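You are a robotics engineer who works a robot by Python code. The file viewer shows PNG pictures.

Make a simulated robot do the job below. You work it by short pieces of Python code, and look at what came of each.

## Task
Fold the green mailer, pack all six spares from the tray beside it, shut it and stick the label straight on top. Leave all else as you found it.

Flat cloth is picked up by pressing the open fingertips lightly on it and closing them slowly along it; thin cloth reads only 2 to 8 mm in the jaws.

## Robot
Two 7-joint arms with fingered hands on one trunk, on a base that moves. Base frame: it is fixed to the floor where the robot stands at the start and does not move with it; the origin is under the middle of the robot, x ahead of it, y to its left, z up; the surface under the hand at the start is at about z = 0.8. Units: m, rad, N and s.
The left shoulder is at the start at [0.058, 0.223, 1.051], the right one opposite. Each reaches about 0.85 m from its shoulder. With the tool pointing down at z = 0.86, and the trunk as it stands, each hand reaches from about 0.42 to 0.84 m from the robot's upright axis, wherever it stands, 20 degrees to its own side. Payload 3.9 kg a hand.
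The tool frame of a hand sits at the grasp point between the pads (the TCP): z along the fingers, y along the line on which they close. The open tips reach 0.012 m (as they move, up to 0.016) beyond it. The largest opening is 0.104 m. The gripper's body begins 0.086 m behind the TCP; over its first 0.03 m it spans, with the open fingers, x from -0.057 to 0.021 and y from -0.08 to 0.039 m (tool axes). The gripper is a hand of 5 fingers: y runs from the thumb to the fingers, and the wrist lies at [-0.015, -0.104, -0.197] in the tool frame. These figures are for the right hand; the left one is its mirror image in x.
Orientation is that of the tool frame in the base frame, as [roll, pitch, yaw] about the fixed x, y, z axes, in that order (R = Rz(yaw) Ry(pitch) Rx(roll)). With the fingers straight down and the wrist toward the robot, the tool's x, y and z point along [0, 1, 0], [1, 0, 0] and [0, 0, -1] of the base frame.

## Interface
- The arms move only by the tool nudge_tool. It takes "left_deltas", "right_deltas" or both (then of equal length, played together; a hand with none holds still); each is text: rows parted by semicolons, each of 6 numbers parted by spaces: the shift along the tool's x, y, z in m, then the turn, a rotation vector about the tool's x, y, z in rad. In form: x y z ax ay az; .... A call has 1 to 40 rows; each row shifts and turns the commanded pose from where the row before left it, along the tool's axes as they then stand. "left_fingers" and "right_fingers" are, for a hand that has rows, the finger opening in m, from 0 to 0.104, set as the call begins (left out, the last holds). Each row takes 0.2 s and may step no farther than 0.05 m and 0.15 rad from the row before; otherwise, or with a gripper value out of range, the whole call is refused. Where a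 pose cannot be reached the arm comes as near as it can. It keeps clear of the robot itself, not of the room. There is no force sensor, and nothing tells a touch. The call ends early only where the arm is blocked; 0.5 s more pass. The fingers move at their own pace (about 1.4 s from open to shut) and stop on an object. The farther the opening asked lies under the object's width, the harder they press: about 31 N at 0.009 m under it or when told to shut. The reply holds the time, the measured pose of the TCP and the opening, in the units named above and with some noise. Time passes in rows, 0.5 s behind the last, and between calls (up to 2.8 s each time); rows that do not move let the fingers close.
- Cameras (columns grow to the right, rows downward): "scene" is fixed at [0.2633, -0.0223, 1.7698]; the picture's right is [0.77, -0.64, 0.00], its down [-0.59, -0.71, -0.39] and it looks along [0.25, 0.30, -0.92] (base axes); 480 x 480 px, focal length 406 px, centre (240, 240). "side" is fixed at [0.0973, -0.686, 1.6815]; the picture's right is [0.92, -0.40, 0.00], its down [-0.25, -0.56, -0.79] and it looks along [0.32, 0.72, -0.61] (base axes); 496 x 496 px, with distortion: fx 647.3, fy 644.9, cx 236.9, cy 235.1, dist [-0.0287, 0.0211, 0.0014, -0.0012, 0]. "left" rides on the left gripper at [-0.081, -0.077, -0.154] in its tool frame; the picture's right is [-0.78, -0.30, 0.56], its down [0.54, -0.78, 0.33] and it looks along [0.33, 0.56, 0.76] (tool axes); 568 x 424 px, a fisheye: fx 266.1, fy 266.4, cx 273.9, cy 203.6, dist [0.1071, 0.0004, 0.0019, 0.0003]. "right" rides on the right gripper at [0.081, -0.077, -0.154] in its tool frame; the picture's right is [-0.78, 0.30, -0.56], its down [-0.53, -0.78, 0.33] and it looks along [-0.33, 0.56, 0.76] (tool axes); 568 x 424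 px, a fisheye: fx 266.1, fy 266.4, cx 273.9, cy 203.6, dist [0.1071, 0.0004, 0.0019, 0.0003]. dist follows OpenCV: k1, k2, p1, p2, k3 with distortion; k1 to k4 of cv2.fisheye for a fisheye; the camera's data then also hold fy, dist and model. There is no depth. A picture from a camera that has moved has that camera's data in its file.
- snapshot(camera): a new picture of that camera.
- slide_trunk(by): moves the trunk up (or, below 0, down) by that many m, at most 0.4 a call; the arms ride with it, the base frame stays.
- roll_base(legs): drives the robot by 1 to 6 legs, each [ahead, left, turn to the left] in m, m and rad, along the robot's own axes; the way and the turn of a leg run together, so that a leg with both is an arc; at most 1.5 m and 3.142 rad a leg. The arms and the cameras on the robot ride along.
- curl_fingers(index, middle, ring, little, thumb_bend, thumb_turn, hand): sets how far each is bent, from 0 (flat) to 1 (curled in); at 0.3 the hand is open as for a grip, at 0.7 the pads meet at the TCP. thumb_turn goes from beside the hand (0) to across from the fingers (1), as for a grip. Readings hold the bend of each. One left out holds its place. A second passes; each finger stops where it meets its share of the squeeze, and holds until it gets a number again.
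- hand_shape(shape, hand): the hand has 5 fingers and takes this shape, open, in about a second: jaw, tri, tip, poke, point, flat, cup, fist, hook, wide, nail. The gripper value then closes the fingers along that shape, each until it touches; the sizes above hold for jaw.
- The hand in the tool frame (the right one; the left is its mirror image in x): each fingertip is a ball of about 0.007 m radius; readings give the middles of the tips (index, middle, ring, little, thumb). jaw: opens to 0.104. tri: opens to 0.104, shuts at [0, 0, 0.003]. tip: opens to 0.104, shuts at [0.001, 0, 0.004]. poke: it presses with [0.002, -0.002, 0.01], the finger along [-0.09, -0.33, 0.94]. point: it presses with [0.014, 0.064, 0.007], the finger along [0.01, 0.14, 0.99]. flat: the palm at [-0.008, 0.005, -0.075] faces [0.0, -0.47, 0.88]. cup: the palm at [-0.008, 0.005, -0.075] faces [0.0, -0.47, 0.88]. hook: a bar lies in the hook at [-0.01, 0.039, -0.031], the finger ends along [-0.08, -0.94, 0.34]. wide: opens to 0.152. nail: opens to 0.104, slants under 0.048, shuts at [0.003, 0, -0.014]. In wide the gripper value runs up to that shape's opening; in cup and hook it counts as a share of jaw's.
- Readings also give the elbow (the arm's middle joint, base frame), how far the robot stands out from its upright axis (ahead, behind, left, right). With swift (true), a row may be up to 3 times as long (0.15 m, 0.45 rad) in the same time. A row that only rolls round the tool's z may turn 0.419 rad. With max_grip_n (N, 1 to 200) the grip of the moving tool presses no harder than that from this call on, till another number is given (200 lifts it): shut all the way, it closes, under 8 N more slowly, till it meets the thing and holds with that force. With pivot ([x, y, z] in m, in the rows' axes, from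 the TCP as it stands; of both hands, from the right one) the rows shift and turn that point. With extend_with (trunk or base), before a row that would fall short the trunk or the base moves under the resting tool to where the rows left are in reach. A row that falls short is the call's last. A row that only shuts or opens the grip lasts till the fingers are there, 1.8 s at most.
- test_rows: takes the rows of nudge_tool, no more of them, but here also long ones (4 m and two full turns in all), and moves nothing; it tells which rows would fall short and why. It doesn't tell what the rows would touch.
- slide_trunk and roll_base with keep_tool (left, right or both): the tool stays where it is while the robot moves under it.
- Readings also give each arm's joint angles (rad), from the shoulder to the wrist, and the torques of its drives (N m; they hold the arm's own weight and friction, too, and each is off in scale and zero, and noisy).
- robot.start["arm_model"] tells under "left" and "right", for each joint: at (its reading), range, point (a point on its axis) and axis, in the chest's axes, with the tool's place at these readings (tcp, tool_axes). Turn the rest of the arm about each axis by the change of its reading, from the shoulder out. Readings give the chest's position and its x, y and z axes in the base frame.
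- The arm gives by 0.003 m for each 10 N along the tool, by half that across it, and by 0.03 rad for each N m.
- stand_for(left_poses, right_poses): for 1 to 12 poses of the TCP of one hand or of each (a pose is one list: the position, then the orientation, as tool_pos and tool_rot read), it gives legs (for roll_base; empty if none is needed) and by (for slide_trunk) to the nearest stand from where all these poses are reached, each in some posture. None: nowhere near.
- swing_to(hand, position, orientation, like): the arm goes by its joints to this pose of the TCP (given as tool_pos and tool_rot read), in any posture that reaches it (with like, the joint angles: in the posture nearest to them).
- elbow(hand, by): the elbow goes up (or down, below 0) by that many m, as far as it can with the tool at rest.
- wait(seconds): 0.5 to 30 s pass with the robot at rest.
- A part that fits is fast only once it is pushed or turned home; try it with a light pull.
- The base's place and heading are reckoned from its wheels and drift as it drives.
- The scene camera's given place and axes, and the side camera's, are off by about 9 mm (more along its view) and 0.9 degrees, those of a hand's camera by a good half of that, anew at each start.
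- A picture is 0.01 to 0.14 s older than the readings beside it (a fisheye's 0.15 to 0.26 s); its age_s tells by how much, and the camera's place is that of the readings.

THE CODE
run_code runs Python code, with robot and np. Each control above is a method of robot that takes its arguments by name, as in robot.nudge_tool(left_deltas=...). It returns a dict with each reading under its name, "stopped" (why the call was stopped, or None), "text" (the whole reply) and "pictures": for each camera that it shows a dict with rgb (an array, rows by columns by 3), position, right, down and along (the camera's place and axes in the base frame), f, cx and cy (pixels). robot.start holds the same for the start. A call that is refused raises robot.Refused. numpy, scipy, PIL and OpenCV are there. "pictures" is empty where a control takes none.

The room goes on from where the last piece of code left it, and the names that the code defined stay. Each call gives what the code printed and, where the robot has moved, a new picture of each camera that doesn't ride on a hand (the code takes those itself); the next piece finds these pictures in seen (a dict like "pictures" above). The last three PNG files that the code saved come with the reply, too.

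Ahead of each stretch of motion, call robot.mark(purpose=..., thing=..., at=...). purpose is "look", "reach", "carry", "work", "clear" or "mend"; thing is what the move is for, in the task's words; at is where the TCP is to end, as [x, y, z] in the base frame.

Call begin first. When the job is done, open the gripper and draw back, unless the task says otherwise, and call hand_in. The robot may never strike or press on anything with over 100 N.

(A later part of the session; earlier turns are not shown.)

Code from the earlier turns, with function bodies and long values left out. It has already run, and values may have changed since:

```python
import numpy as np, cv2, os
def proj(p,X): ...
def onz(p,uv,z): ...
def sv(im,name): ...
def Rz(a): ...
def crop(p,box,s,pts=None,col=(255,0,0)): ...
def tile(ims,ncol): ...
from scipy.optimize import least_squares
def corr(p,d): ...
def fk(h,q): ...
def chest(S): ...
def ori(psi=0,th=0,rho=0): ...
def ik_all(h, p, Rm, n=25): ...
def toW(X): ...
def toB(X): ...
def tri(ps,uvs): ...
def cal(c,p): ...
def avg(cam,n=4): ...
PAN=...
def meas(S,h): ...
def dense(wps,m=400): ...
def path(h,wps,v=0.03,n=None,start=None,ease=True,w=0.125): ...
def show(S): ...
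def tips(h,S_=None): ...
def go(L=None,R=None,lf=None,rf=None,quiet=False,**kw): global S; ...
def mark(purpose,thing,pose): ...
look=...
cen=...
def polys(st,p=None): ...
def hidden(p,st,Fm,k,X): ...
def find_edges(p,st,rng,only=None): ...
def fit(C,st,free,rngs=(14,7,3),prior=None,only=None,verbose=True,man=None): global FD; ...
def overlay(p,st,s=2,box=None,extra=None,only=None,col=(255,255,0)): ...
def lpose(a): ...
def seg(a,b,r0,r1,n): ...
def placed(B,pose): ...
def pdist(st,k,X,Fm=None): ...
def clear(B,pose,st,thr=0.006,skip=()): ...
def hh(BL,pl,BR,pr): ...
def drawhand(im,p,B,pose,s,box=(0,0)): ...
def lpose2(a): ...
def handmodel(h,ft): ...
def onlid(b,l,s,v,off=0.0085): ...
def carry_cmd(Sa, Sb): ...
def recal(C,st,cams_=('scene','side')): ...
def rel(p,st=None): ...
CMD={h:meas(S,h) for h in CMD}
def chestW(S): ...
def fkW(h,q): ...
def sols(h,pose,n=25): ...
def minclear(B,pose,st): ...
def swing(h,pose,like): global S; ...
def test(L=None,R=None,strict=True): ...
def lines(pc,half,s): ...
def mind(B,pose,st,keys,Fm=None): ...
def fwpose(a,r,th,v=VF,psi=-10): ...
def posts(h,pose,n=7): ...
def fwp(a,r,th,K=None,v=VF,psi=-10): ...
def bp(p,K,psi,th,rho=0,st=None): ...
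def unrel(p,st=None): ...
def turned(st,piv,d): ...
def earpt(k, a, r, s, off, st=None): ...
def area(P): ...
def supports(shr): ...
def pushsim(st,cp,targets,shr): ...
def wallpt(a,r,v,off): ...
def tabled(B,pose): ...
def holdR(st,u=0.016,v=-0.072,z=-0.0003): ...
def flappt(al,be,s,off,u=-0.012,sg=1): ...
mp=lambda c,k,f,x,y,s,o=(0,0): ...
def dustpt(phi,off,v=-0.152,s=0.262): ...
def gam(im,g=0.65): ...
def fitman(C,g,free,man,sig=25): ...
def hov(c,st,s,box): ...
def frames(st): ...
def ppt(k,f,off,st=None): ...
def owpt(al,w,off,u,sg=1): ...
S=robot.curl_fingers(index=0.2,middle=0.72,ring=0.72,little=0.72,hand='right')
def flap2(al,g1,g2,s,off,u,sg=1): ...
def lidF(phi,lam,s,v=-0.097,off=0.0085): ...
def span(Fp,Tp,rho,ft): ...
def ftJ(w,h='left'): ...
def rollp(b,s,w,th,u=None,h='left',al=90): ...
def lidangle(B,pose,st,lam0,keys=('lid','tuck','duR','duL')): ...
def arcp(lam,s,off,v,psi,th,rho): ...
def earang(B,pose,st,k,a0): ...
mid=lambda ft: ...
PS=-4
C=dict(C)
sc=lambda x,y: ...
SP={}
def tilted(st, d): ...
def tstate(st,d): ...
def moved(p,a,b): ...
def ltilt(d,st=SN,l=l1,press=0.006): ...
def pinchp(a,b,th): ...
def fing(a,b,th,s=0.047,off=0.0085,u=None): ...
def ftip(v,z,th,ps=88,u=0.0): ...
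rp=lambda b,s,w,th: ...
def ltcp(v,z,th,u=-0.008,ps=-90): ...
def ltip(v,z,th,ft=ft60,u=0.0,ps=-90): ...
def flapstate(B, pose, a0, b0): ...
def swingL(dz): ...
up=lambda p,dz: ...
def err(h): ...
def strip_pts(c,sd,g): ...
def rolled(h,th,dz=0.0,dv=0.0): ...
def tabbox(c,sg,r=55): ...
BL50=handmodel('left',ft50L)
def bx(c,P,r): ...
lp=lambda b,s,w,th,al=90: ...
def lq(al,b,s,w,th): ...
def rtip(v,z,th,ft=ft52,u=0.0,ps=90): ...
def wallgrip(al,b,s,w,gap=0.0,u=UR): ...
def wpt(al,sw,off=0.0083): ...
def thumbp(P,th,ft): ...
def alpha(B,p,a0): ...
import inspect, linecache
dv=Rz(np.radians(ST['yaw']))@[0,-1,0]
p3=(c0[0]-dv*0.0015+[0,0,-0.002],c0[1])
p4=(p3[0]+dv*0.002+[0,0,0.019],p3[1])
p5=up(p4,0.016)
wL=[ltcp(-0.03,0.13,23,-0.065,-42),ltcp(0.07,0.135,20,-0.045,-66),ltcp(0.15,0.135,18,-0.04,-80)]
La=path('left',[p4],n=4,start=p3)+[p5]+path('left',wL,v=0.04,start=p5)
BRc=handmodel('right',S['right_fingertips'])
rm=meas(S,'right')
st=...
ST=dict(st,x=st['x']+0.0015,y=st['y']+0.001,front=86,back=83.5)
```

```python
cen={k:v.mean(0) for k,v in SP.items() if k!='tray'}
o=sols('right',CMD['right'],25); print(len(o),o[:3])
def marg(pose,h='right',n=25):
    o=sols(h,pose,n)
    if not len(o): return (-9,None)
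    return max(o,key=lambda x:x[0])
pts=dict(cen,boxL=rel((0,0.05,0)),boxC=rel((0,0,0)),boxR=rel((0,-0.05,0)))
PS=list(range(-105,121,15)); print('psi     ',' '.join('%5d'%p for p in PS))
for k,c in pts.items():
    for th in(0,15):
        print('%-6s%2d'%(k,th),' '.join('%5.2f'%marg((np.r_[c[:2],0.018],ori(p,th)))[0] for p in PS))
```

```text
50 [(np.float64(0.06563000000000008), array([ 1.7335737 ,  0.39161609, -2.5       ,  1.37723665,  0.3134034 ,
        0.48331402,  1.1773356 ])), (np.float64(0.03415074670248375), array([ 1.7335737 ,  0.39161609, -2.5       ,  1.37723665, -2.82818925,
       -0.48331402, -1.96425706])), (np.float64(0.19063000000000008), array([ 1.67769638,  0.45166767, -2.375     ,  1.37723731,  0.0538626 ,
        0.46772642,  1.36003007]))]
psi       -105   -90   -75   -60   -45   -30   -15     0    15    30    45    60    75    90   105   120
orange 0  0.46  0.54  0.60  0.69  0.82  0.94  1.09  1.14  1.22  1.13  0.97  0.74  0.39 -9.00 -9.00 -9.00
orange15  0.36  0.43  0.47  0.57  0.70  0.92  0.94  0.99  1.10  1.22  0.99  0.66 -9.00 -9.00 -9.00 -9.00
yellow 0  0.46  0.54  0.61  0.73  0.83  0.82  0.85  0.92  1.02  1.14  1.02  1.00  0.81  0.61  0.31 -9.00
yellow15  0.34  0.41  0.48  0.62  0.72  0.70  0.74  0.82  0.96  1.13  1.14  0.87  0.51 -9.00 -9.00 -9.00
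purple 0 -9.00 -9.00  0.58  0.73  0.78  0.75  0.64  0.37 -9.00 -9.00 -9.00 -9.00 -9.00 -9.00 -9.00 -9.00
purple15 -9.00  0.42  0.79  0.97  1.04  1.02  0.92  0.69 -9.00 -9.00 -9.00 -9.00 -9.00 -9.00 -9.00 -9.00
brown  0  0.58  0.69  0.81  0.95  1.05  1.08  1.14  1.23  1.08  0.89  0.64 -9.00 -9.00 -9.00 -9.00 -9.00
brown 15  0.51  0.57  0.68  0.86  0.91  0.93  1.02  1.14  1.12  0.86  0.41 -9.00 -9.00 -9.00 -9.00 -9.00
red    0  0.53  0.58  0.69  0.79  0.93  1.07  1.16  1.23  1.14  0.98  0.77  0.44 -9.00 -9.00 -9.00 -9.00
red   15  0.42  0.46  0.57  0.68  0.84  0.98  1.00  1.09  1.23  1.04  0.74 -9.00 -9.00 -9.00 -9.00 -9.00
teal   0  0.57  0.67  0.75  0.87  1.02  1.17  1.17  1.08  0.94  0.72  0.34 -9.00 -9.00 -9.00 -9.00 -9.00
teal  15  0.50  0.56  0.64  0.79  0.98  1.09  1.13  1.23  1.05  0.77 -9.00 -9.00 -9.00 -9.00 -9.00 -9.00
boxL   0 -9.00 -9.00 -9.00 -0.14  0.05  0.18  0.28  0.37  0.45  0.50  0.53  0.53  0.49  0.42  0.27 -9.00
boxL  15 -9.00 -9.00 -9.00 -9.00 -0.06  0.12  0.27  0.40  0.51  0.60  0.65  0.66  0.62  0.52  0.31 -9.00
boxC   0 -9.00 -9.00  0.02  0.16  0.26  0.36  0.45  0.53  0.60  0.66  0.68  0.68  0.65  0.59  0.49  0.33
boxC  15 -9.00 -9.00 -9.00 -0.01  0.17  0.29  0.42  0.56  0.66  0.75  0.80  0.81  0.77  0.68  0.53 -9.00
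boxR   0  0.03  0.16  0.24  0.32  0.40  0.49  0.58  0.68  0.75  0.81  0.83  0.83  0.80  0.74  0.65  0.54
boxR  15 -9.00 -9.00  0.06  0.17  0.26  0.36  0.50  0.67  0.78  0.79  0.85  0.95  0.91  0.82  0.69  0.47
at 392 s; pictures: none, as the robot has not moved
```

```python
def polyd(Q,P):
    P=np.array(P,float); A=P; Bq=np.roll(P,-1,0); E=Bq-A
    D=Q[:,None,:]-A[None]; t=np.clip((D*E).sum(2)/(E*E).sum(1),0,1); d=np.linalg.norm(D-t[...,None]*E,axis=2).min(1)
    c=((A[None,:,1]>Q[:,None,1])!=(Bq[None,:,1]>Q[:,None,1]))&(Q[:,None,0]<A[None,:,0]+(Q[:,None,1]-A[None,:,1])*E[None,:,0]/np.where(E[:,1]==0,1e-12,E[:,1])[None])
    return np.where(c.sum(1)%2==1,0,d)
def pd2(st,k,X,Fm):
    Q=(X[:,:3]-Fm[k][1])@Fm[k][0]; return np.hypot(polyd(Q[:,:2],PAN[k][3]),np.maximum(np.abs(Q[:,2])-st['th']/2,0))-X[:,3]
WALLS=('front','back','lid','tuck','duL','duR','inL','inR','topL','topR')
def allsph(B): return np.vstack(list(B.values()))
def cmap(w,ps,th,rho,z,us,vs,st=None,B=None):
    st=st or ST; X=allsph(B or handmodel('right',ftJ(w,'right'))); Rm=ori(ps+st['yaw'],th,rho); Fm=frames(st)
    G=np.array([rel((u,v,z),st) for u in us for v in vs]); Y=(X[:,:3]@Rm.T)[None]+G[:,None]; Y=np.c_[Y.reshape(-1,3),np.tile(X[:,3],len(G))]
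    d=np.min([pd2(st,k,Y,Fm) for k in WALLS],0).reshape(len(us),len(vs),-1).min(2); return d
us=np.arange(-0.05,0.051,0.005); vs=np.arange(-0.09,0.091,0.005)
for w in(0.042,0.06,0.072,0.085):
  for ps in(0,30,60,90):
    for th in(-10,0,10):
        d=cmap(w,ps,th,0,0.016,us,vs); ok=d>0.005
        if ok.any(): i,j=np.where(ok); print(w,ps,th,'n',ok.sum(),'u %.3f..%.3f v %.3f..%.3f'%(us[i].min(),us[i].max(),vs[j].min(),vs[j].max()),'max %.3f'%d.max())
```

```text
0.042 0 -10 n 196 u -0.025..0.005 v -0.050..0.085 max 0.023
0.042 0 0 n 196 u -0.020..0.010 v -0.050..0.085 max 0.023
0.042 0 10 n 196 u -0.015..0.015 v -0.050..0.085 max 0.022
0.042 30 -10 n 189 u -0.030..-0.000 v -0.070..0.060 max 0.023
0.042 30 0 n 196 u -0.025..0.005 v -0.070..0.065 max 0.023
0.042 30 10 n 189 u -0.020..0.010 v -0.065..0.065 max 0.022
0.042 60 -10 n 253 u -0.045..0.005 v -0.065..0.045 max 0.030
0.042 60 0 n 230 u -0.040..0.005 v -0.060..0.050 max 0.029
0.042 60 10 n 210 u -0.035..0.010 v -0.050..0.050 max 0.029
0.042 90 -10 n 315 u -0.050..0.020 v -0.060..0.040 max 0.043
0.042 90 0 n 297 u -0.050..0.020 v -0.055..0.040 max 0.043
0.042 90 10 n 257 u -0.050..0.020 v -0.045..0.045 max 0.036
0.06 0 -10 n 140 u -0.020..-0.000 v -0.050..0.085 max 0.019
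0.06 0 0 n 140 u -0.015..0.005 v -0.050..0.085 max 0.019
0.06 0 10 n 168 u -0.010..0.015 v -0.050..0.085 max 0.018
0.06 30 -10 n 135 u -0.025..-0.005 v -0.070..0.060 max 0.019
0.06 30 0 n 189 u -0.025..0.005 v -0.070..0.060 max 0.020
0.06 30 10 n 162 u -0.015..0.010 v -0.065..0.065 max 0.019
0.06 60 -10 n 189 u -0.040..-0.000 v -0.060..0.040 max 0.028
0.06 60 0 n 210 u -0.040..0.005 v -0.055..0.045 max 0.028
0.06 60 10 n 210 u -0.035..0.010 v -0.050..0.050 max 0.026
0.06 90 -10 n 285 u -0.050..0.020 v -0.055..0.035 max 0.043
0.06 90 0 n 267 u -0.050..0.020 v -0.050..0.035 max 0.043
0.06 90 10 n 257 u -0.050..0.020 v -0.045..0.045 max 0.036
0.072 0 -10 n 112 u -0.015..-0.000 v -0.050..0.085 max 0.015
0.072 0 0 n 140 u -0.015..0.005 v -0.050..0.085 max 0.016
0.072 0 10 n 140 u -0.010..0.010 v -0.050..0.085 max 0.016
0.072 30 -10 n 130 u -0.025..-0.005 v -0.070..0.055 max 0.015
0.072 30 0 n 135 u -0.020..-0.000 v -0.070..0.060 max 0.017
0.072 30 10 n 135 u -0.015..0.005 v -0.065..0.065 max 0.017
0.072 60 -10 n 180 u -0.040..-0.000 v -0.055..0.040 max 0.026
0.072 60 0 n 180 u -0.035..0.005 v -0.055..0.040 max 0.026
0.072 60 10 n 172 u -0.035..0.005 v -0.050..0.050 max 0.025
0.072 90 -10 n 255 u -0.050..0.020 v -0.050..0.030 max 0.043
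0.072 90 0 n 253 u -0.050..0.020 v -0.045..0.035 max 0.043
0.072 90 10 n 229 u -0.050..0.020 v -0.040..0.040 max 0.036
0.085 0 -10 n 56 u -0.010..-0.005 v -0.050..0.085 max 0.009
0.085 0 0 n 84 u -0.010..-0.000 v -0.050..0.085 max 0.012
0.085 0 10 n 84 u -0.005..0.005 v -0.050..0.085 max 0.014
0.085 30 -10 n 104 u -0.020..-0.005 v -0.070..0.055 max 0.011
0.085 30 0 n 108 u -0.015..-0.000 v -0.070..0.060 max 0.013
0.085 30 10 n 104 u -0.015..-0.000 v -0.065..0.060 max 0.014
0.085 60 -10 n 144 u -0.035..-0.000 v -0.050..0.035 max 0.024
0.085 60 0 n 152 u -0.035..-0.000 v -0.050..0.040 max 0.024
0.085 60 10 n 152 u -0.030..0.005 v -0.045..0.045 max 0.024
0.085 90 -10 n 240 u -0.050..0.020 v -0.045..0.030 max 0.042
0.085 90 0 n 224 u -0.050..0.020 v -0.040..0.030 max 0.043
0.085 90 10 n 229 u -0.050..0.020 v -0.040..0.040 max 0.036
at 392 s; pictures: none, as the robot has not moved
```

```python
cen={k:v.mean(0) for k,v in SP.items() if k!='tray'}
yw=ST['yaw']
G={'red':(cen['red'],50,0,0),'yellow':(cen['yellow'],-12,3,0),'brown':(cen['brown'],-23,3,0),'teal':(cen['teal'],20,0,0),'orange':(cen['orange'],79.5,0,0),'purple':(cen['purple'],23,5,15)}
PLc={'red':((-0.005,0.060),20),'yellow':((-0.002,0.002),0),'brown':((-0.004,-0.05),0),'teal':((-0.005,0.06),20),'orange':((-0.002,0.002),90),'purple':((-0.004,-0.05),20)}
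for rho in(-20,-12,0,12,20): print(rho,[round(float(marg((np.r_[cen['purple'][:2],z],ori(23,5,rho)))[0]),2) for z in(0.018,0.1)],[round(float(marg((np.r_[cen['orange'][:2],z],ori(79.5,0,rho)))[0]),2) for z in(0.018,0.1)], (ori(23,5,rho)@[-.015,-.104,-.197]).round(3))
```

```text
-20 [0.72, 0.91] [0.98, 1.06] [-0.131  0.002  0.18 ]
-12 [0.44, 0.7] [0.79, 0.92] [-0.121 -0.023  0.186]
0 [-9.0, -9.0] [-9.0, 0.55] [-0.105 -0.061  0.187]
12 [-9.0, -9.0] [-9.0, -9.0] [-0.089 -0.098  0.18 ]
20 [-9.0, -9.0] [-9.0, -9.0] [-0.078 -0.122  0.17 ]
at 392 s; pictures: none, as the robot has not moved
```

```python
B36=handmodel('right',S['right_fingertips']); c0=CMD['right']; dvb=Rz(np.radians(ST['yaw']))@[0,1,0]; dub=Rz(np.radians(ST['yaw']))@[1,0,0]
hov_red=(np.r_[cen['red'][:2]-[0.012,0.012],0.105],ori(48,0,0))
wR=[(c0[0]+[0,0,0.035]-dub*0.004+dvb*0.002,ori(81,10)),(c0[0]+[0,0,0.078]-dub*0.014+dvb*0.001,ori(79,9)),(np.array([-0.07,-0.13,0.135]),ori(73,6)),(np.array([-0.035,-0.33,0.135]),ori(56,2)),hov_red]
Ra=path('right',wR[:2],v=0.022,ease=False); Ra+=path('right',wR[2:],v=0.045,start=Ra[-1],ease=False,n=10)
print(len(Ra),[clear(B36,p,ST,0.006) for p in Ra],[round(float(np.linalg.norm(a[0]-b[0])),3) for a,b in zip([c0]+Ra,Ra)])
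test(R=Ra)
mark('reach','red tin (spare)',hov_red); go(R=Ra)
S=robot.hand_shape(shape='tri',hand='right'); show(S); print(S['right_fingertips'])
look(n=5); st=fit(C,dict(ST),['x','y','yaw','back','front','lid'],rngs=(8,5,3),prior={'back':3,'front':3,'x':0.005},only=('base','front','back','lid','tuck','duL','duR','outL','outR'))
ex=[v for k,v in SP.items() if len(v)==4]+[cen[k]+r*np.c_[np.cos(t_:=np.linspace(0,6.283,16)),np.sin(t_),0*t_] for k,r in(('red',.0295),('teal',.0205))]
sv(overlay(C['right'],st,3,None,extra=ex),'a.png')
sv(tile([gam(crop(C['left'],tabbox('left',-1),9),0.5),gam(crop(C['side'],(20,150,190,290),6),0.7)],2),'b.png')
```

```text
14 [['palm/duR 6'], [], [], [], [], [], [], [], [], [], [], [], [], []] [0.02, 0.02, 0.02, 0.02, 0.042, 0.042, 0.042, 0.042, 0.042, 0.042, 0.042, 0.042, 0.042, 0.042]
t 395.9 stopped None chest [-0.569  0.015  0.389] [-0.305, 0.086]
left [-0.0484  0.218   0.1369] [-88.6  18.   -0.2] err mm [-1.1 -0.8  1.9] mrad [0. 3. 2.] w 0.049 jaw [0.51, 0.51, 0.5, 0.51, 0.51, 1.0] 
   q [1.066, 0.822, -0.983, 1.314, 2.091, -1.304, -1.279] tau [14.58, 4.09, 6.88, 2.31, 0.95, 0.22, 0.0] elb [-0.33  0.47  0.28]
right [ 0.004  -0.436   0.1041] [48.  -0.4  0.1] err mm [-1.5  2.1 -0.9] mrad [-5.  6. -0.] w 0.0368 wide [0.57, 0.56, 0.56, 0.56, 0.55, 1.0] 
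   q [1.684, 1.023, -2.063, 0.977, -0.651, 0.941, 1.908] tau [17.47, -1.65, 4.68, -1.42, 0.45, -0.23, 0.08] elb [-0.34 -0.47  0.4 ]
t 396.8 stopped None chest [-0.569  0.015  0.389] [-0.305, 0.086]
left [-0.0485  0.218   0.1371] [-88.6  18.1  -0.2] err mm [-1.2 -0.8  2.1] mrad [-3.  3.  3.] w 0.049 jaw [0.51, 0.51, 0.5, 0.51, 0.51, 1.0] 
   q [1.066, 0.822, -0.983, 1.314, 2.091, -1.304, -1.279] tau [14.36, 4.64, 6.94, 2.47, 0.95, 0.25, 0.01] elb [-0.33  0.47  0.28]
right [ 0.0031 -0.437   0.1047] [48.  -0.3  0. ] err mm [-2.5  1.1 -0.3] mrad [-4.  4.  1.] w 0.103 tri [0.31, 0.31, 0.94, 0.93, 0.33, 0.98] 
   q [1.686, 1.025, -2.065, 0.979, -0.653, 0.941, 1.909] tau [16.82, -0.53, 4.88, -1.78, 0.58, -0.12, 0.04] elb [-0.34 -0.48  0.39]
[[0.0086, 0.0567, 0.0032], [-0.0084, 0.0583, 0.0042], [-0.0248, -0.0072, -0.0531], [-0.0358, -0.0088, -0.0572], [-0.0001, -0.0585, 0.0019]]
fit {'left': 87, 'right': 4, 'scene': 144, 'side': 75} med 0.27 x=-32.5(0.7) y=71.7(0.7) yaw=-11.3(0.1) back=83.5(0.6) front=85.5(0.4) lid=-20.4(0.7)
at 397 s; pictures: scene, side, a.png
```

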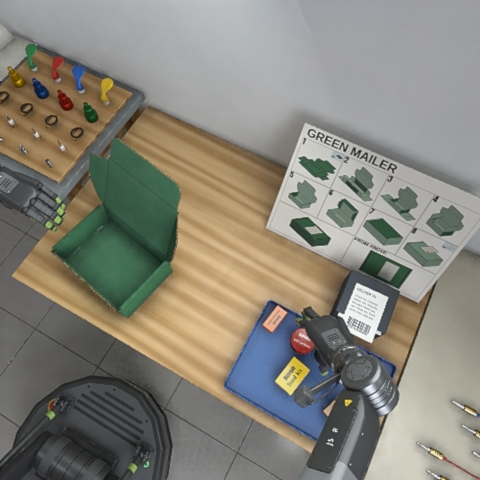

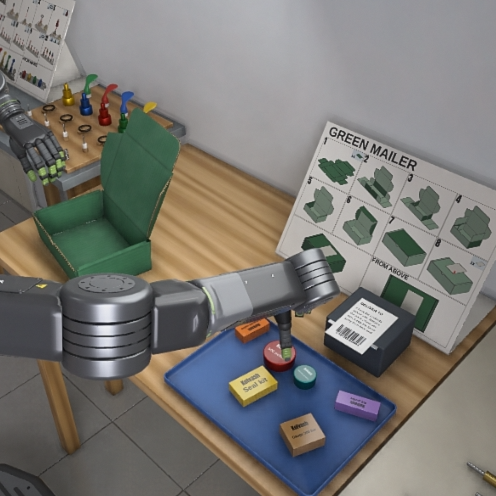

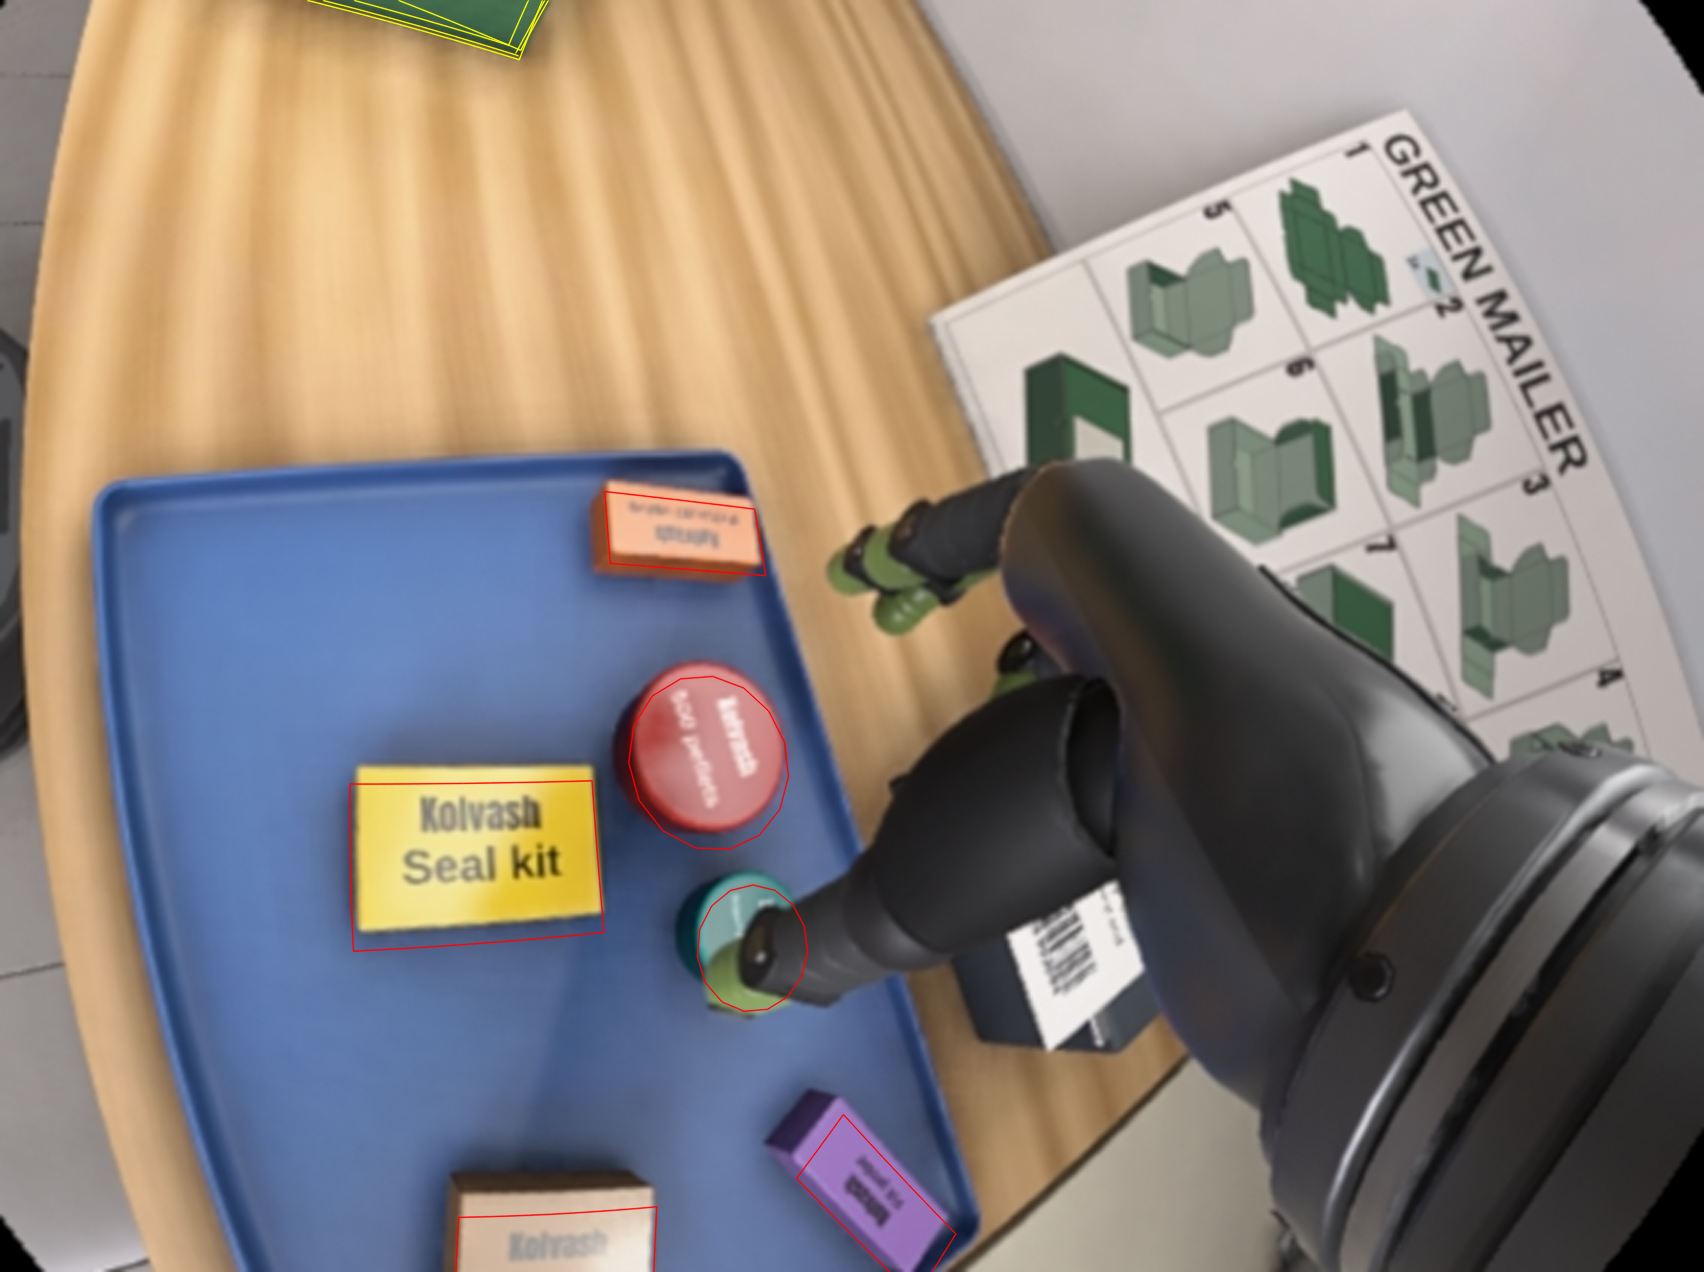

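```python
ST=dict(st,x=st['x']+0.0005,y=st['y']+0.0005)
CT=dict(C)
ims=[crop(C['right'],b,8) for b in[(180,135,280,235),(190,205,290,305),(110,240,210,340),(240,340,340,424),(135,370,235,424),(310,270,410,370)]]
sv(tile(ims,3),'a.png')
ex=[v for k,v in SP.items() if len(v)==4]+[cen[k]+r*np.c_[np.cos(t_),np.sin(t_),0*t_] for k,r in(('red',.0295),('teal',.0205))]
sv(tile([overlay(C['side'],None,6,(150,290,420,496),extra=ex)],1),'b.png')
```

```text
at 397 s; pictures: b.png
```

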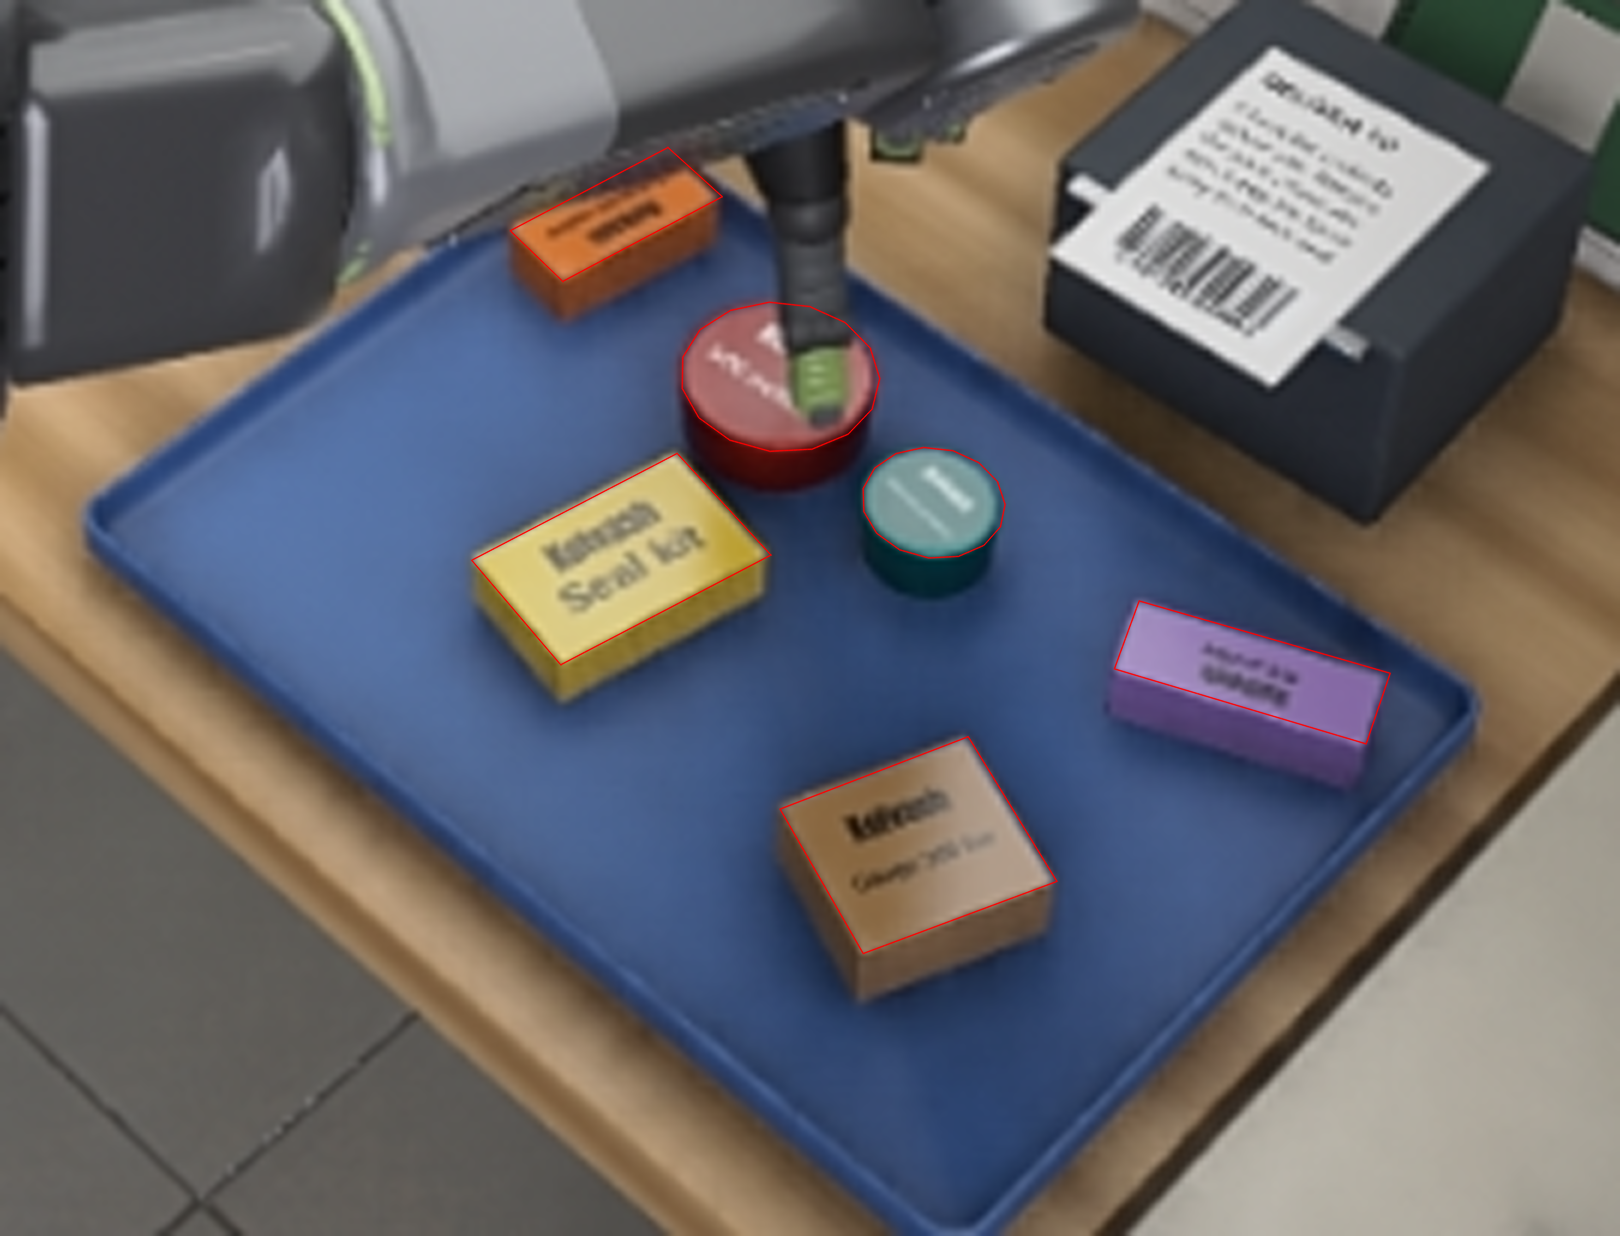

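```python
BXS=[(180,135,280,235),(190,205,290,305),(110,240,210,340),(240,340,340,424),(135,370,235,424),(310,270,410,370)]
ims=[crop(C['right'],b,6.5) for b in BXS]
sv(tile(ims,3),'a.png')
```

```text
at 397 s; pictures: a.png
```

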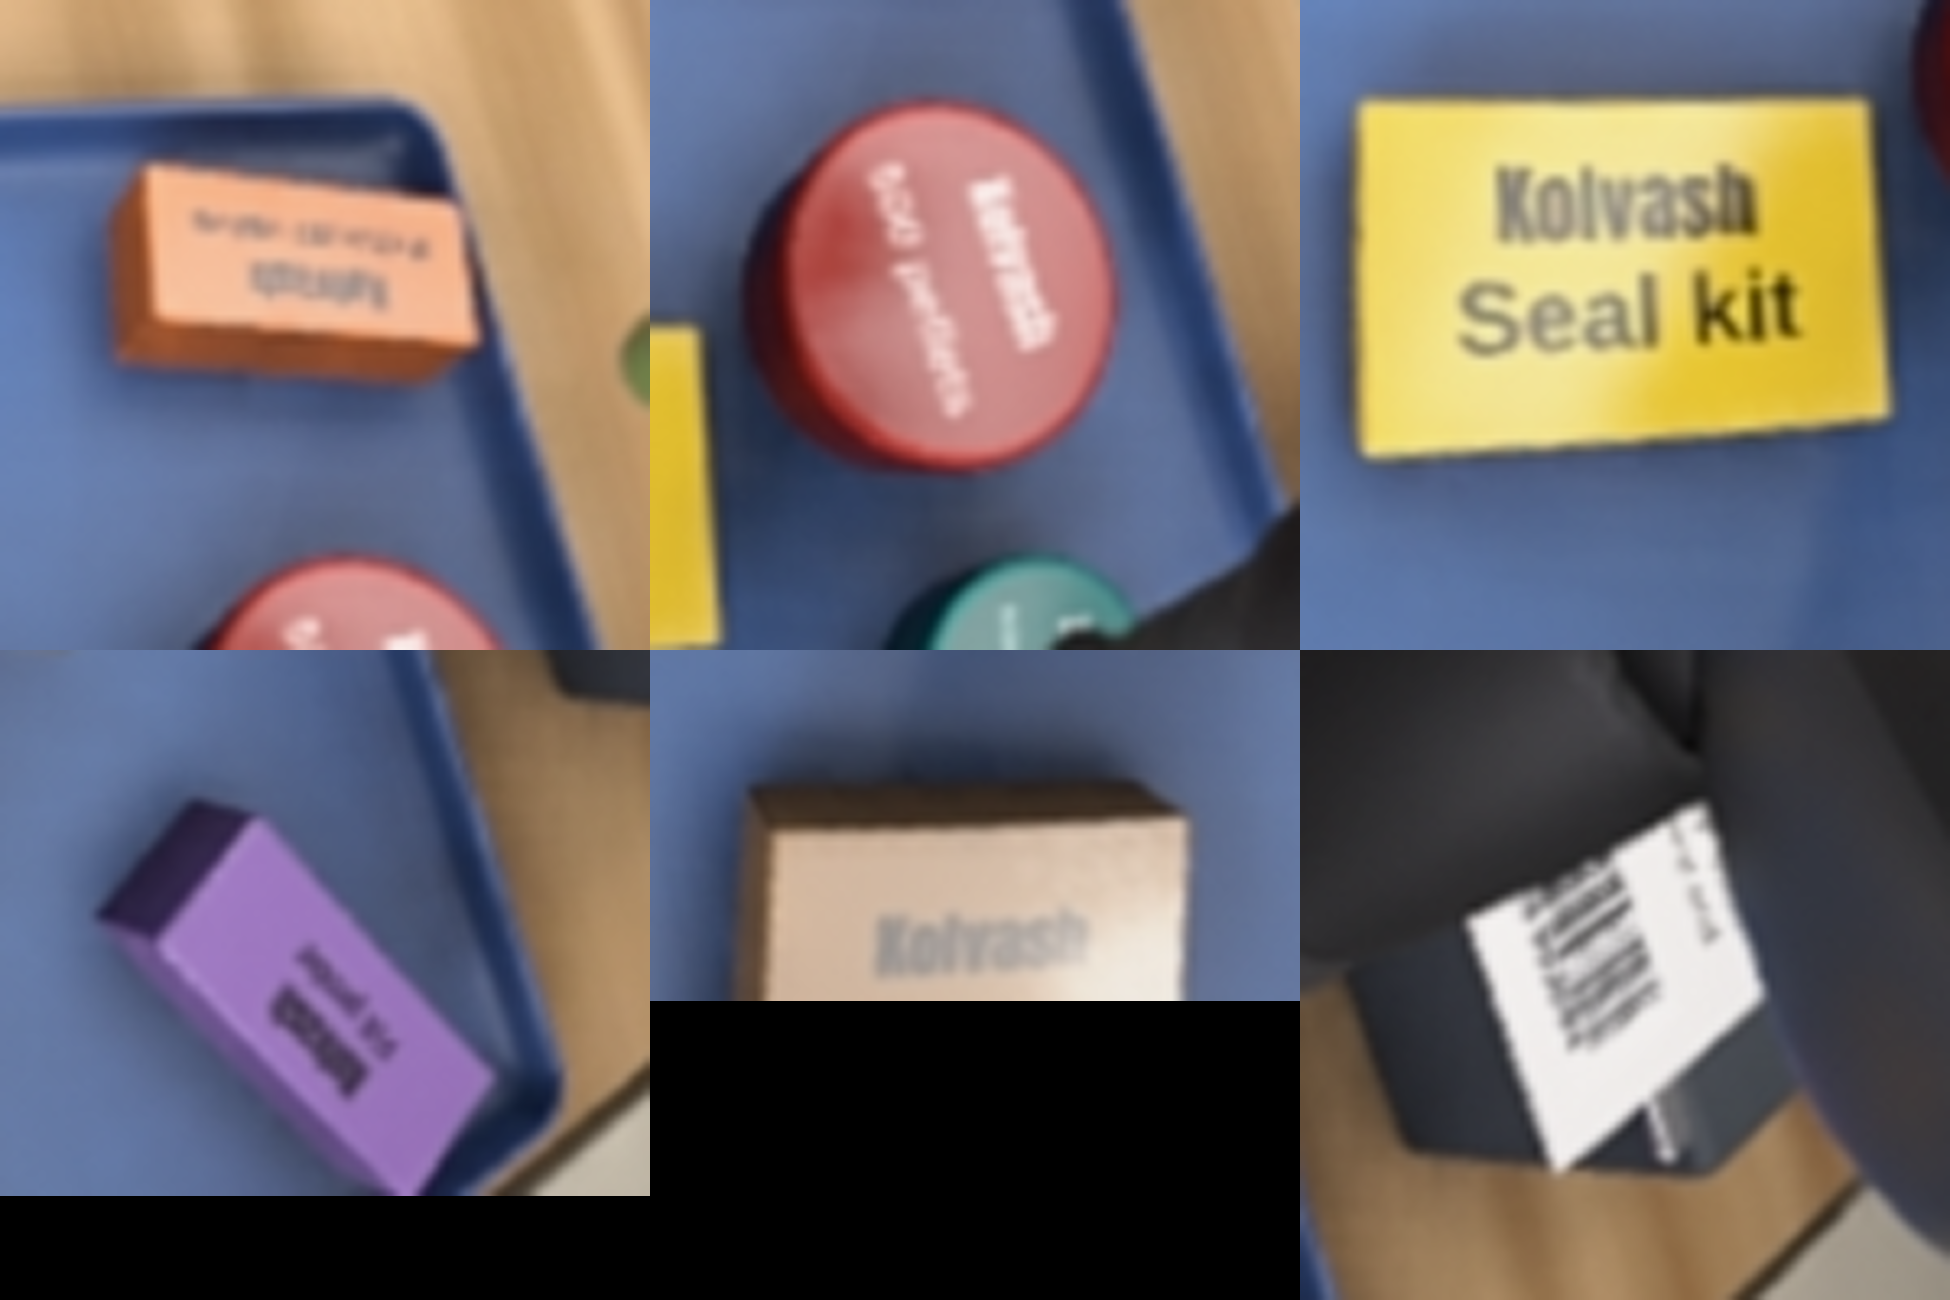

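```python
def px(i,x,y): return np.array([(x-650*(i%3))/6.5-.5+BXS[i][0],(y-650*(i//3))/6.5-.5+BXS[i][1]])
sp=lambda x,y:np.array([x/6-.5+150,y/6-.5+290])
# corner order as in SP: (+L,+W),(+L,-W),(-L,-W),(-L,+W)
OB=[('right','orange',0,1,px(0,458,203)),('right','orange',1,1,px(0,480,347)),('right','orange',2,1,px(0,156,315)),('right','orange',3,1,px(0,145,163)),('right','orange',1,0,px(0,428,382)),('right','orange',2,0,px(0,117,362)),('right','orange',3,0,px(0,108,212)),
('right','yellow',0,1,px(2,1869,99)),('right','yellow',1,1,px(2,1893,416)),('right','yellow',2,1,px(2,1361,459)),('right','yellow',3,1,px(2,1358,100)),
('right','purple',0,1,px(3,260,814)),('right','purple',1,1,px(3,498,1079)),('right','purple',3,1,px(3,160,940)),('right','purple',0,0,px(3,195,798)),('right','purple',3,0,px(3,95,915)),
('right','brown',0,1,px(4,1189,816)),('right','brown',3,1,px(4,773,829)),('right','brown',3,0,px(4,748,786)),('right','brown',0,0,px(4,1130,778)),
('side','orange',2,0,sp(563,323)),('side','yellow',2,0,sp(564,704)),('side','yellow',1,0,sp(763,594)),('side','brown',2,0,sp(861,1002)),('side','brown',1,0,sp(1046,930)),('side','purple',2,0,sp(1354,789)),('side','purple',3,0,sp(1107,715))]
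for k in('orange','yellow','purple','brown'):
    for i in range(4):
        for c in('side','scene'): OB.append((c,k,i,1,proj(C[c],toB(SP[k][i]))[0]))
for k in('red','teal'):
    for c in('side','scene'): OB.append((c,k,-1,1,proj(C[c],toB(SP[k][0]))[0]))
OB.append(('right','red',-1,1,px(1,952,285)))
IT={'orange':[.033,-.345,-10.5,.061,.029,.018],'yellow':[-.063,-.438,-12,.0715,.0456,.017],'purple':[.027,-.591,23,.027,.070,.02],'brown':[-.081,-.562,-23,.056,.05,.021],'red':[.0175,-.426,0,.059,.059,.019],'teal':[.013,-.489,0,.041,.041,.017]}
SG=[(1,1),(1,-1),(-1,-1),(-1,1)]
def icor(p,i,t,z0):
    s=SG[i] if i>=0 else (0,0); return np.r_[p[:2],z0+t*p[5]]+Rz(np.radians(p[2]))@[s[0]*p[3]/2,s[1]*p[4]/2,0]
BOXP=np.array([rel((a,b,z)) for a in(-.077,.077) for b in(-.118,.118) for z in(0,.072)]); KS=list(IT)
def rs(x):
    cam={c:corr(C[c],x[6*j:6*j+6]) for j,c in enumerate(('right','side','scene'))}; z0=x[18]; P=dict(zip(KS,x[19:].reshape(-1,6)))
    r=[x[:6]/np.r_[[.0005]*3,[.002]*3],x[6:18]/np.tile(np.r_[[.01]*3,[.01]*3],2)]
    for c,k,i,t,uv in OB: r.append((proj(cam[c],toB(icor(P[k],i,t,z0)))[0]-uv)/0.5)
    for c in('side','scene'): r.append(((proj(cam[c],toB(BOXP))-proj(C[c],toB(BOXP)))/1.0).ravel())
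    for k in('red','teal'): r.append((P[k][2:5]-IT[k][2:5])/0.001)
    return np.concatenate(r)
so=least_squares(rs,np.r_[np.zeros(18),0.005,np.ravel([IT[k] for k in KS])],x_scale=np.r_[[.001]*19,np.tile([.001,.001,1,.001,.001,.001],6)])
print((so.x[:18]*1000).round(1),'z0',so.x[18].round(4),'rms',np.sqrt(np.mean(so.fun**2)).round(2))
Z0=so.x[18]; IT2=dict(zip(KS,so.x[19:].reshape(-1,6)))
for k in KS: print(k,IT2[k].round(4))
def ipoly(p,k,z0=None,t=1):
    z0=Z0 if z0 is None else z0
    if k in('red','teal'): return np.r_[p[:2],z0+t*p[5]]+p[3]/2*np.c_[np.cos(t_),np.sin(t_),0*t_]
    return np.array([icor(p,i,t,z0) for i in range(4)])
CF={c:corr(C[c],so.x[6*j:6*j+6]) for j,c in enumerate(('right','side','scene'))}
rim=[toW(onz(C['right'],np.array([[x/3-.5,y/3-.5]]),toB([0,0,0.014])[0][2]))[0].round(4) for x,y in[(400,465),(600,456),(720,451),(760,540),(810,700),(860,860),(950,1150),(981,1220)]]; print(np.array(rim))
sv(overlay(C['right'],None,4.5,(90,130,400,424),extra=[ipoly(IT2[k],k,t=t) for k in KS for t in(0,1)]),'a.png')
```

```text
[-0.1  0.3 -0.  -1.  -0.3 -0.6 -0.9  0.   8.   0.4 -0.7 -1.1 -0.4  1.6
  8.5  2.3 -2.4 -2.4] z0 0.0033 rms 0.41
orange [  0.0345  -0.3405 -10.1102   0.06     0.0278   0.0188]
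yellow [ -0.0609  -0.4335 -11.8278   0.0705   0.0451   0.0171]
purple [ 2.88000e-02 -5.85600e-01  2.26724e+01  2.53000e-02  6.98000e-02
  1.98000e-02]
brown [-7.84000e-02 -5.56800e-01 -2.26014e+01  5.53000e-02  4.93000e-02
  2.13000e-02]
red [ 0.019  -0.4217  0.      0.059   0.059   0.0195]
teal [ 0.0154 -0.4841  0.      0.041   0.041   0.0177]
[[-0.0614 -0.3073  0.014 ]
 [ 0.0114 -0.3067  0.014 ]
 [ 0.0642 -0.3055  0.014 ]
 [ 0.0705 -0.3458  0.014 ]
 [ 0.071  -0.4127  0.014 ]
 [ 0.0711 -0.4762  0.014 ]
 [ 0.07   -0.5949  0.014 ]
 [ 0.0738 -0.6292  0.014 ]]
at 397 s; pictures: a.png
```

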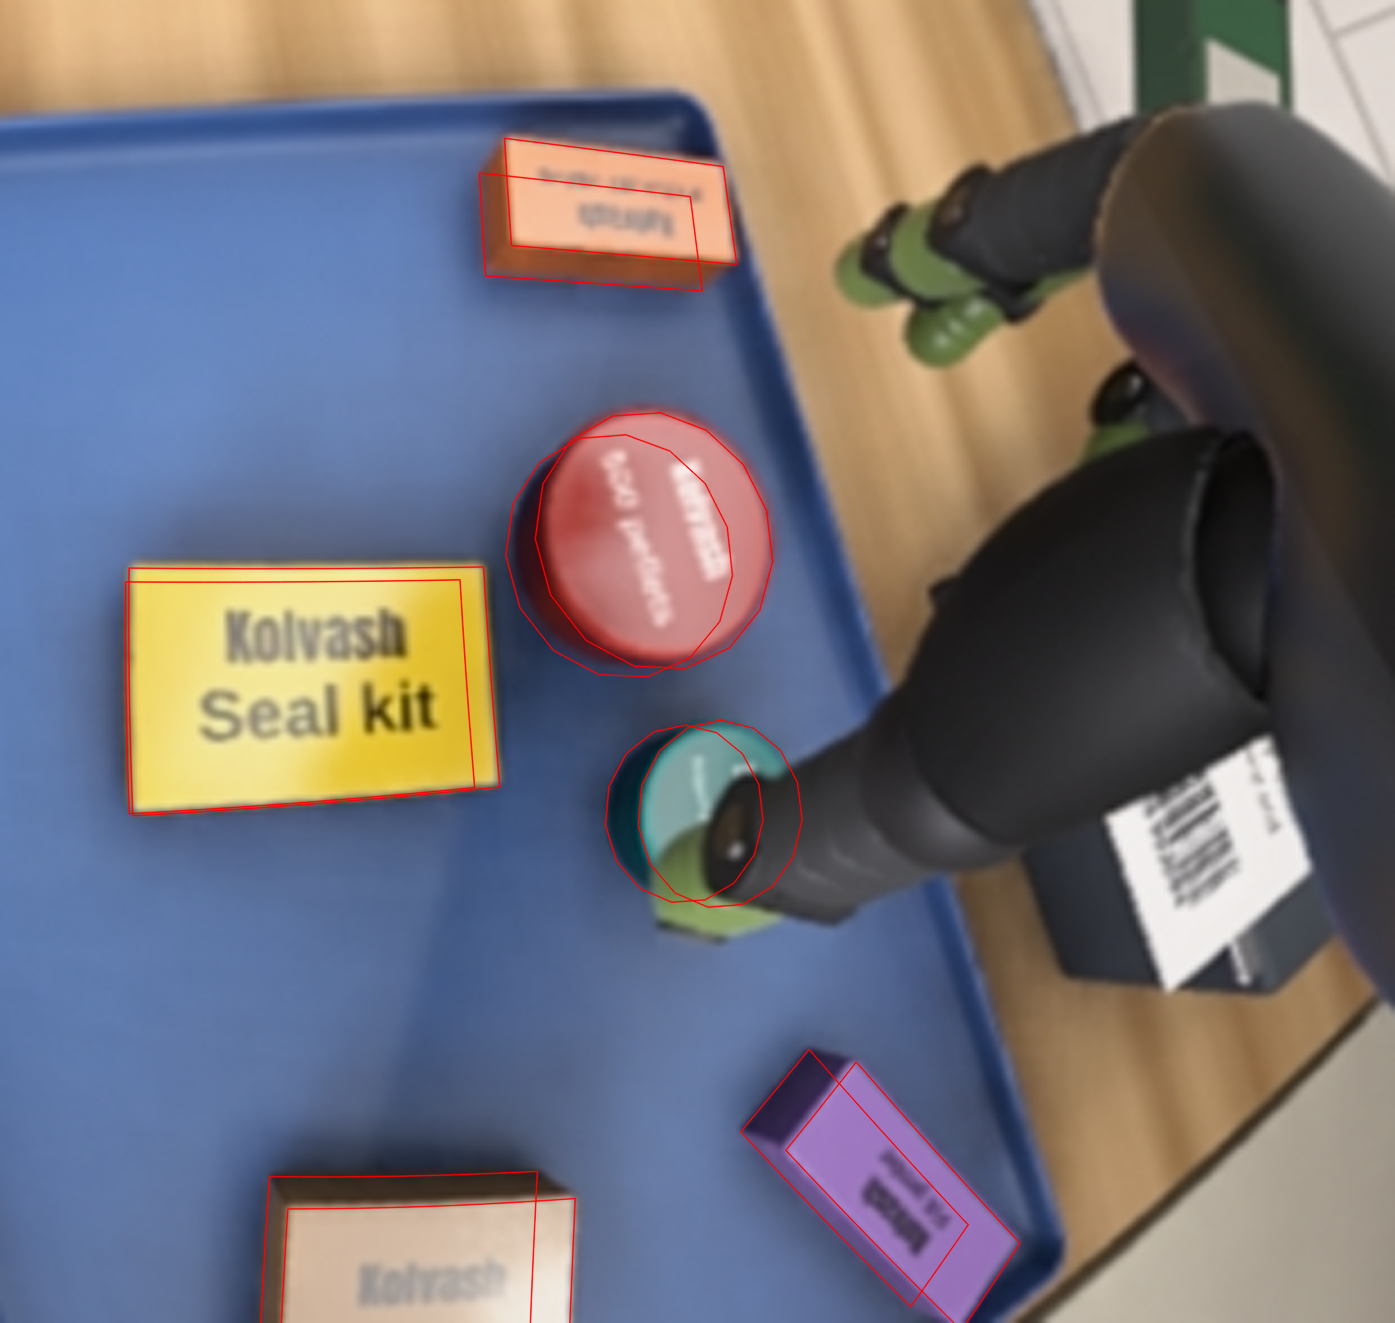

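```python
def ftT(w): return np.array([[0.0086,0.0055+w/2,0.0035],[-0.0084,0.0065+w/2,0.004],[-0.0248,-0.0072,-0.0531],[-0.0358,-0.0088,-0.0572],[0,-0.0075-w/2,0.0025]])
def BT(w): return handmodel('right',ftT(w))
def itemd(X,p,k,zb):
    Q=(X[:,:3]-np.r_[p[:2],zb+p[5]/2])@Rz(np.radians(p[2]))
    h=np.maximum(np.hypot(Q[:,0],Q[:,1])-p[3]/2,0) if k in('red','teal') else np.hypot(np.maximum(abs(Q[:,0])-p[3]/2,0),np.maximum(abs(Q[:,1])-p[4]/2,0))
    return np.hypot(h,np.maximum(abs(Q[:,2])-p[5]/2,0))-X[:,3]
def trayd(X):
    d=np.minimum.reduce([abs(X[:,0]-0.0685),abs(X[:,1]+0.309),abs(X[:,1]+0.632),abs(X[:,0]+0.153)])-0.0025
    return np.hypot(np.maximum(d,0),np.maximum(X[:,2]-0.015,0))-X[:,3]
def sph(B,pose): return np.vstack(list(placed(B,pose).values()))
ZF=0.0014; HG=0.0135
GR={'red':(50,0,0,0.059),'yellow':(-11.8,3,0,0.0705),'brown':(-22.6,3,0,0.0553),'teal':(15,0,0,0.041),'orange':(79.9,0,-8,0.0278),'purple':(22.7,3,-14,0.0253)}
WO={'red':0.075,'yellow':0.088,'brown':0.075,'teal':0.06,'orange':0.038,'purple':0.042}
def gpose(k):
    ps,th,rho,w=GR[k]; Rm=ori(ps,th,rho); low=(ftT(w)[[0,1,4]]@Rm.T)[:,2].min()
    return (np.r_[IT2[k][:2]-(Rm@[0,0,0.003])[:2],Z0+0.0095-low],Rm)
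left_in=list(GR)
for k in GR:
    p=gpose(k); X=sph(BT(WO[k]),p); print(k,p[0].round(4),'rim %.4f'%trayd(X).min(),{j:round(float(itemd(X,IT2[j],j,Z0).min()),3) for j in left_in if itemd(X,IT2[j],j,Z0).min()<0.02},'marg %.2f'%marg(p)[0]); left_in.remove(k)
PLc={'red':(-0.004,0.062,15,ZF),'yellow':(-0.003,0.003,0,ZF),'brown':(-0.004,-0.05,3,ZF),'teal':(-0.004,0.062,15,ZF+0.0195),'orange':(-0.003,0.003,90,ZF+0.0171),'purple':(-0.004,-0.052,10,ZF+0.0213)}
def ppose(k):
    u,v,ps,zb=PLc[k]; g=gpose(k); Rd=Rz(np.radians(ps+ST['yaw']-GR[k][0])); return (rel((u,v,zb))+Rd@(g[0]-np.r_[IT2[k][:2],Z0]),Rd@g[1])
BLc=handmodel('left',S['left_fingertips']); done={}
for k in GR:
    p=ppose(k); B=BT(GR[k][3]+0.012); X=sph(B,p)
    print(k,[mind(B,up(p,dz),ST,WALLS) for dz in(0,0.03,0.09)],[hh(BLc,CMD['left'],B,up(p,dz)) for dz in(0,0.05,0.1)],{j:round(float(itemd(X,q,j,zb).min()),4) for j,(q,zb) in done.items() if itemd(X,q,j,zb).min()<0.01},'marg %.2f'%marg(p)[0])
    q=IT2[k].copy(); q[:2]=rel((*PLc[k][:2],0))[:2]; q[2]+=PLc[k][2]+ST['yaw']-GR[k][0]; done[k]=(q,PLc[k][3])
```

```text
red [ 0.019  -0.4217  0.0168] rim 0.0010 {'red': 0.007, 'yellow': 0.011, 'teal': 0.009, 'orange': 0.011} marg 0.70
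yellow [-0.0611 -0.4334  0.0175] rim 0.0312 {'yellow': 0.007, 'teal': 0.009} marg 0.83
brown [-0.0786 -0.5568  0.0171] rim 0.0216 {'brown': 0.008} marg 1.06
teal [ 0.0154 -0.4841  0.0168] rim -0.0022 {'teal': 0.009} marg 0.95
orange [ 0.0341 -0.3404  0.0174] rim -0.0041 {'orange': 0.003} marg 0.67
purple [ 0.0284 -0.585   0.0173] rim 0.0001 {'purple': 0.006} marg 0.57
red [(0.0154, 'middle', 'back'), (0.0174, 'index', 'inL'), (0.0345, 'index_tip', 'inL')] [(0.021, 'index', 'palm'), (0.011, 'middle', 'palm'), (0.017, 'ring', 'palm')] {} marg 0.35
yellow [(0.014, 'thumb', 'front'), (0.0163, 'thumb', 'front'), (0.034, 'thumb_tip', 'front')] [(0.023, 'index', 'cam'), (0.032, 'index', 'cam'), (0.054, 'palm', 'cam')] {} marg 0.46
brown [(0.0079, 'little', 'inR'), (0.0148, 'little', 'inR'), (0.0382, 'thumb_tip', 'front')] [(0.059, 'index', 'cam'), (0.07, 'index', 'cam'), (0.098, 'palm', 'cam')] {} marg 0.61
teal [(0.0177, 'index', 'inL'), (0.0204, 'index', 'inL'), (0.0509, 'index_tip', 'topL')] [(0.015, 'index', 'palm'), (0.01, 'middle', 'palm'), (0.024, 'ring', 'index')] {'red': 0.003} marg 0.36
orange [(0.0431, 'little', 'back'), (0.0492, 'middle', 'inL'), (0.0761, 'index_tip', 'front')] [(0.065, 'middle', 'palm'), (0.049, 'middle', 'index'), (0.034, 'middle', 'index')] {'red': 0.0011, 'yellow': 0.0024, 'brown': -0.0004, 'teal': -0.0077} marg 0.68
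purple [(0.0243, 'thumb', 'front'), (0.0327, 'thumb', 'front'), (0.0625, 'middle', 'lid')] [(0.055, 'index', 'cam'), (0.064, 'index', 'cam'), (0.085, 'palm', 'cam')] {'brown': 0.0023} marg 0.51
at 397 s; pictures: none, as the robot has not moved
```

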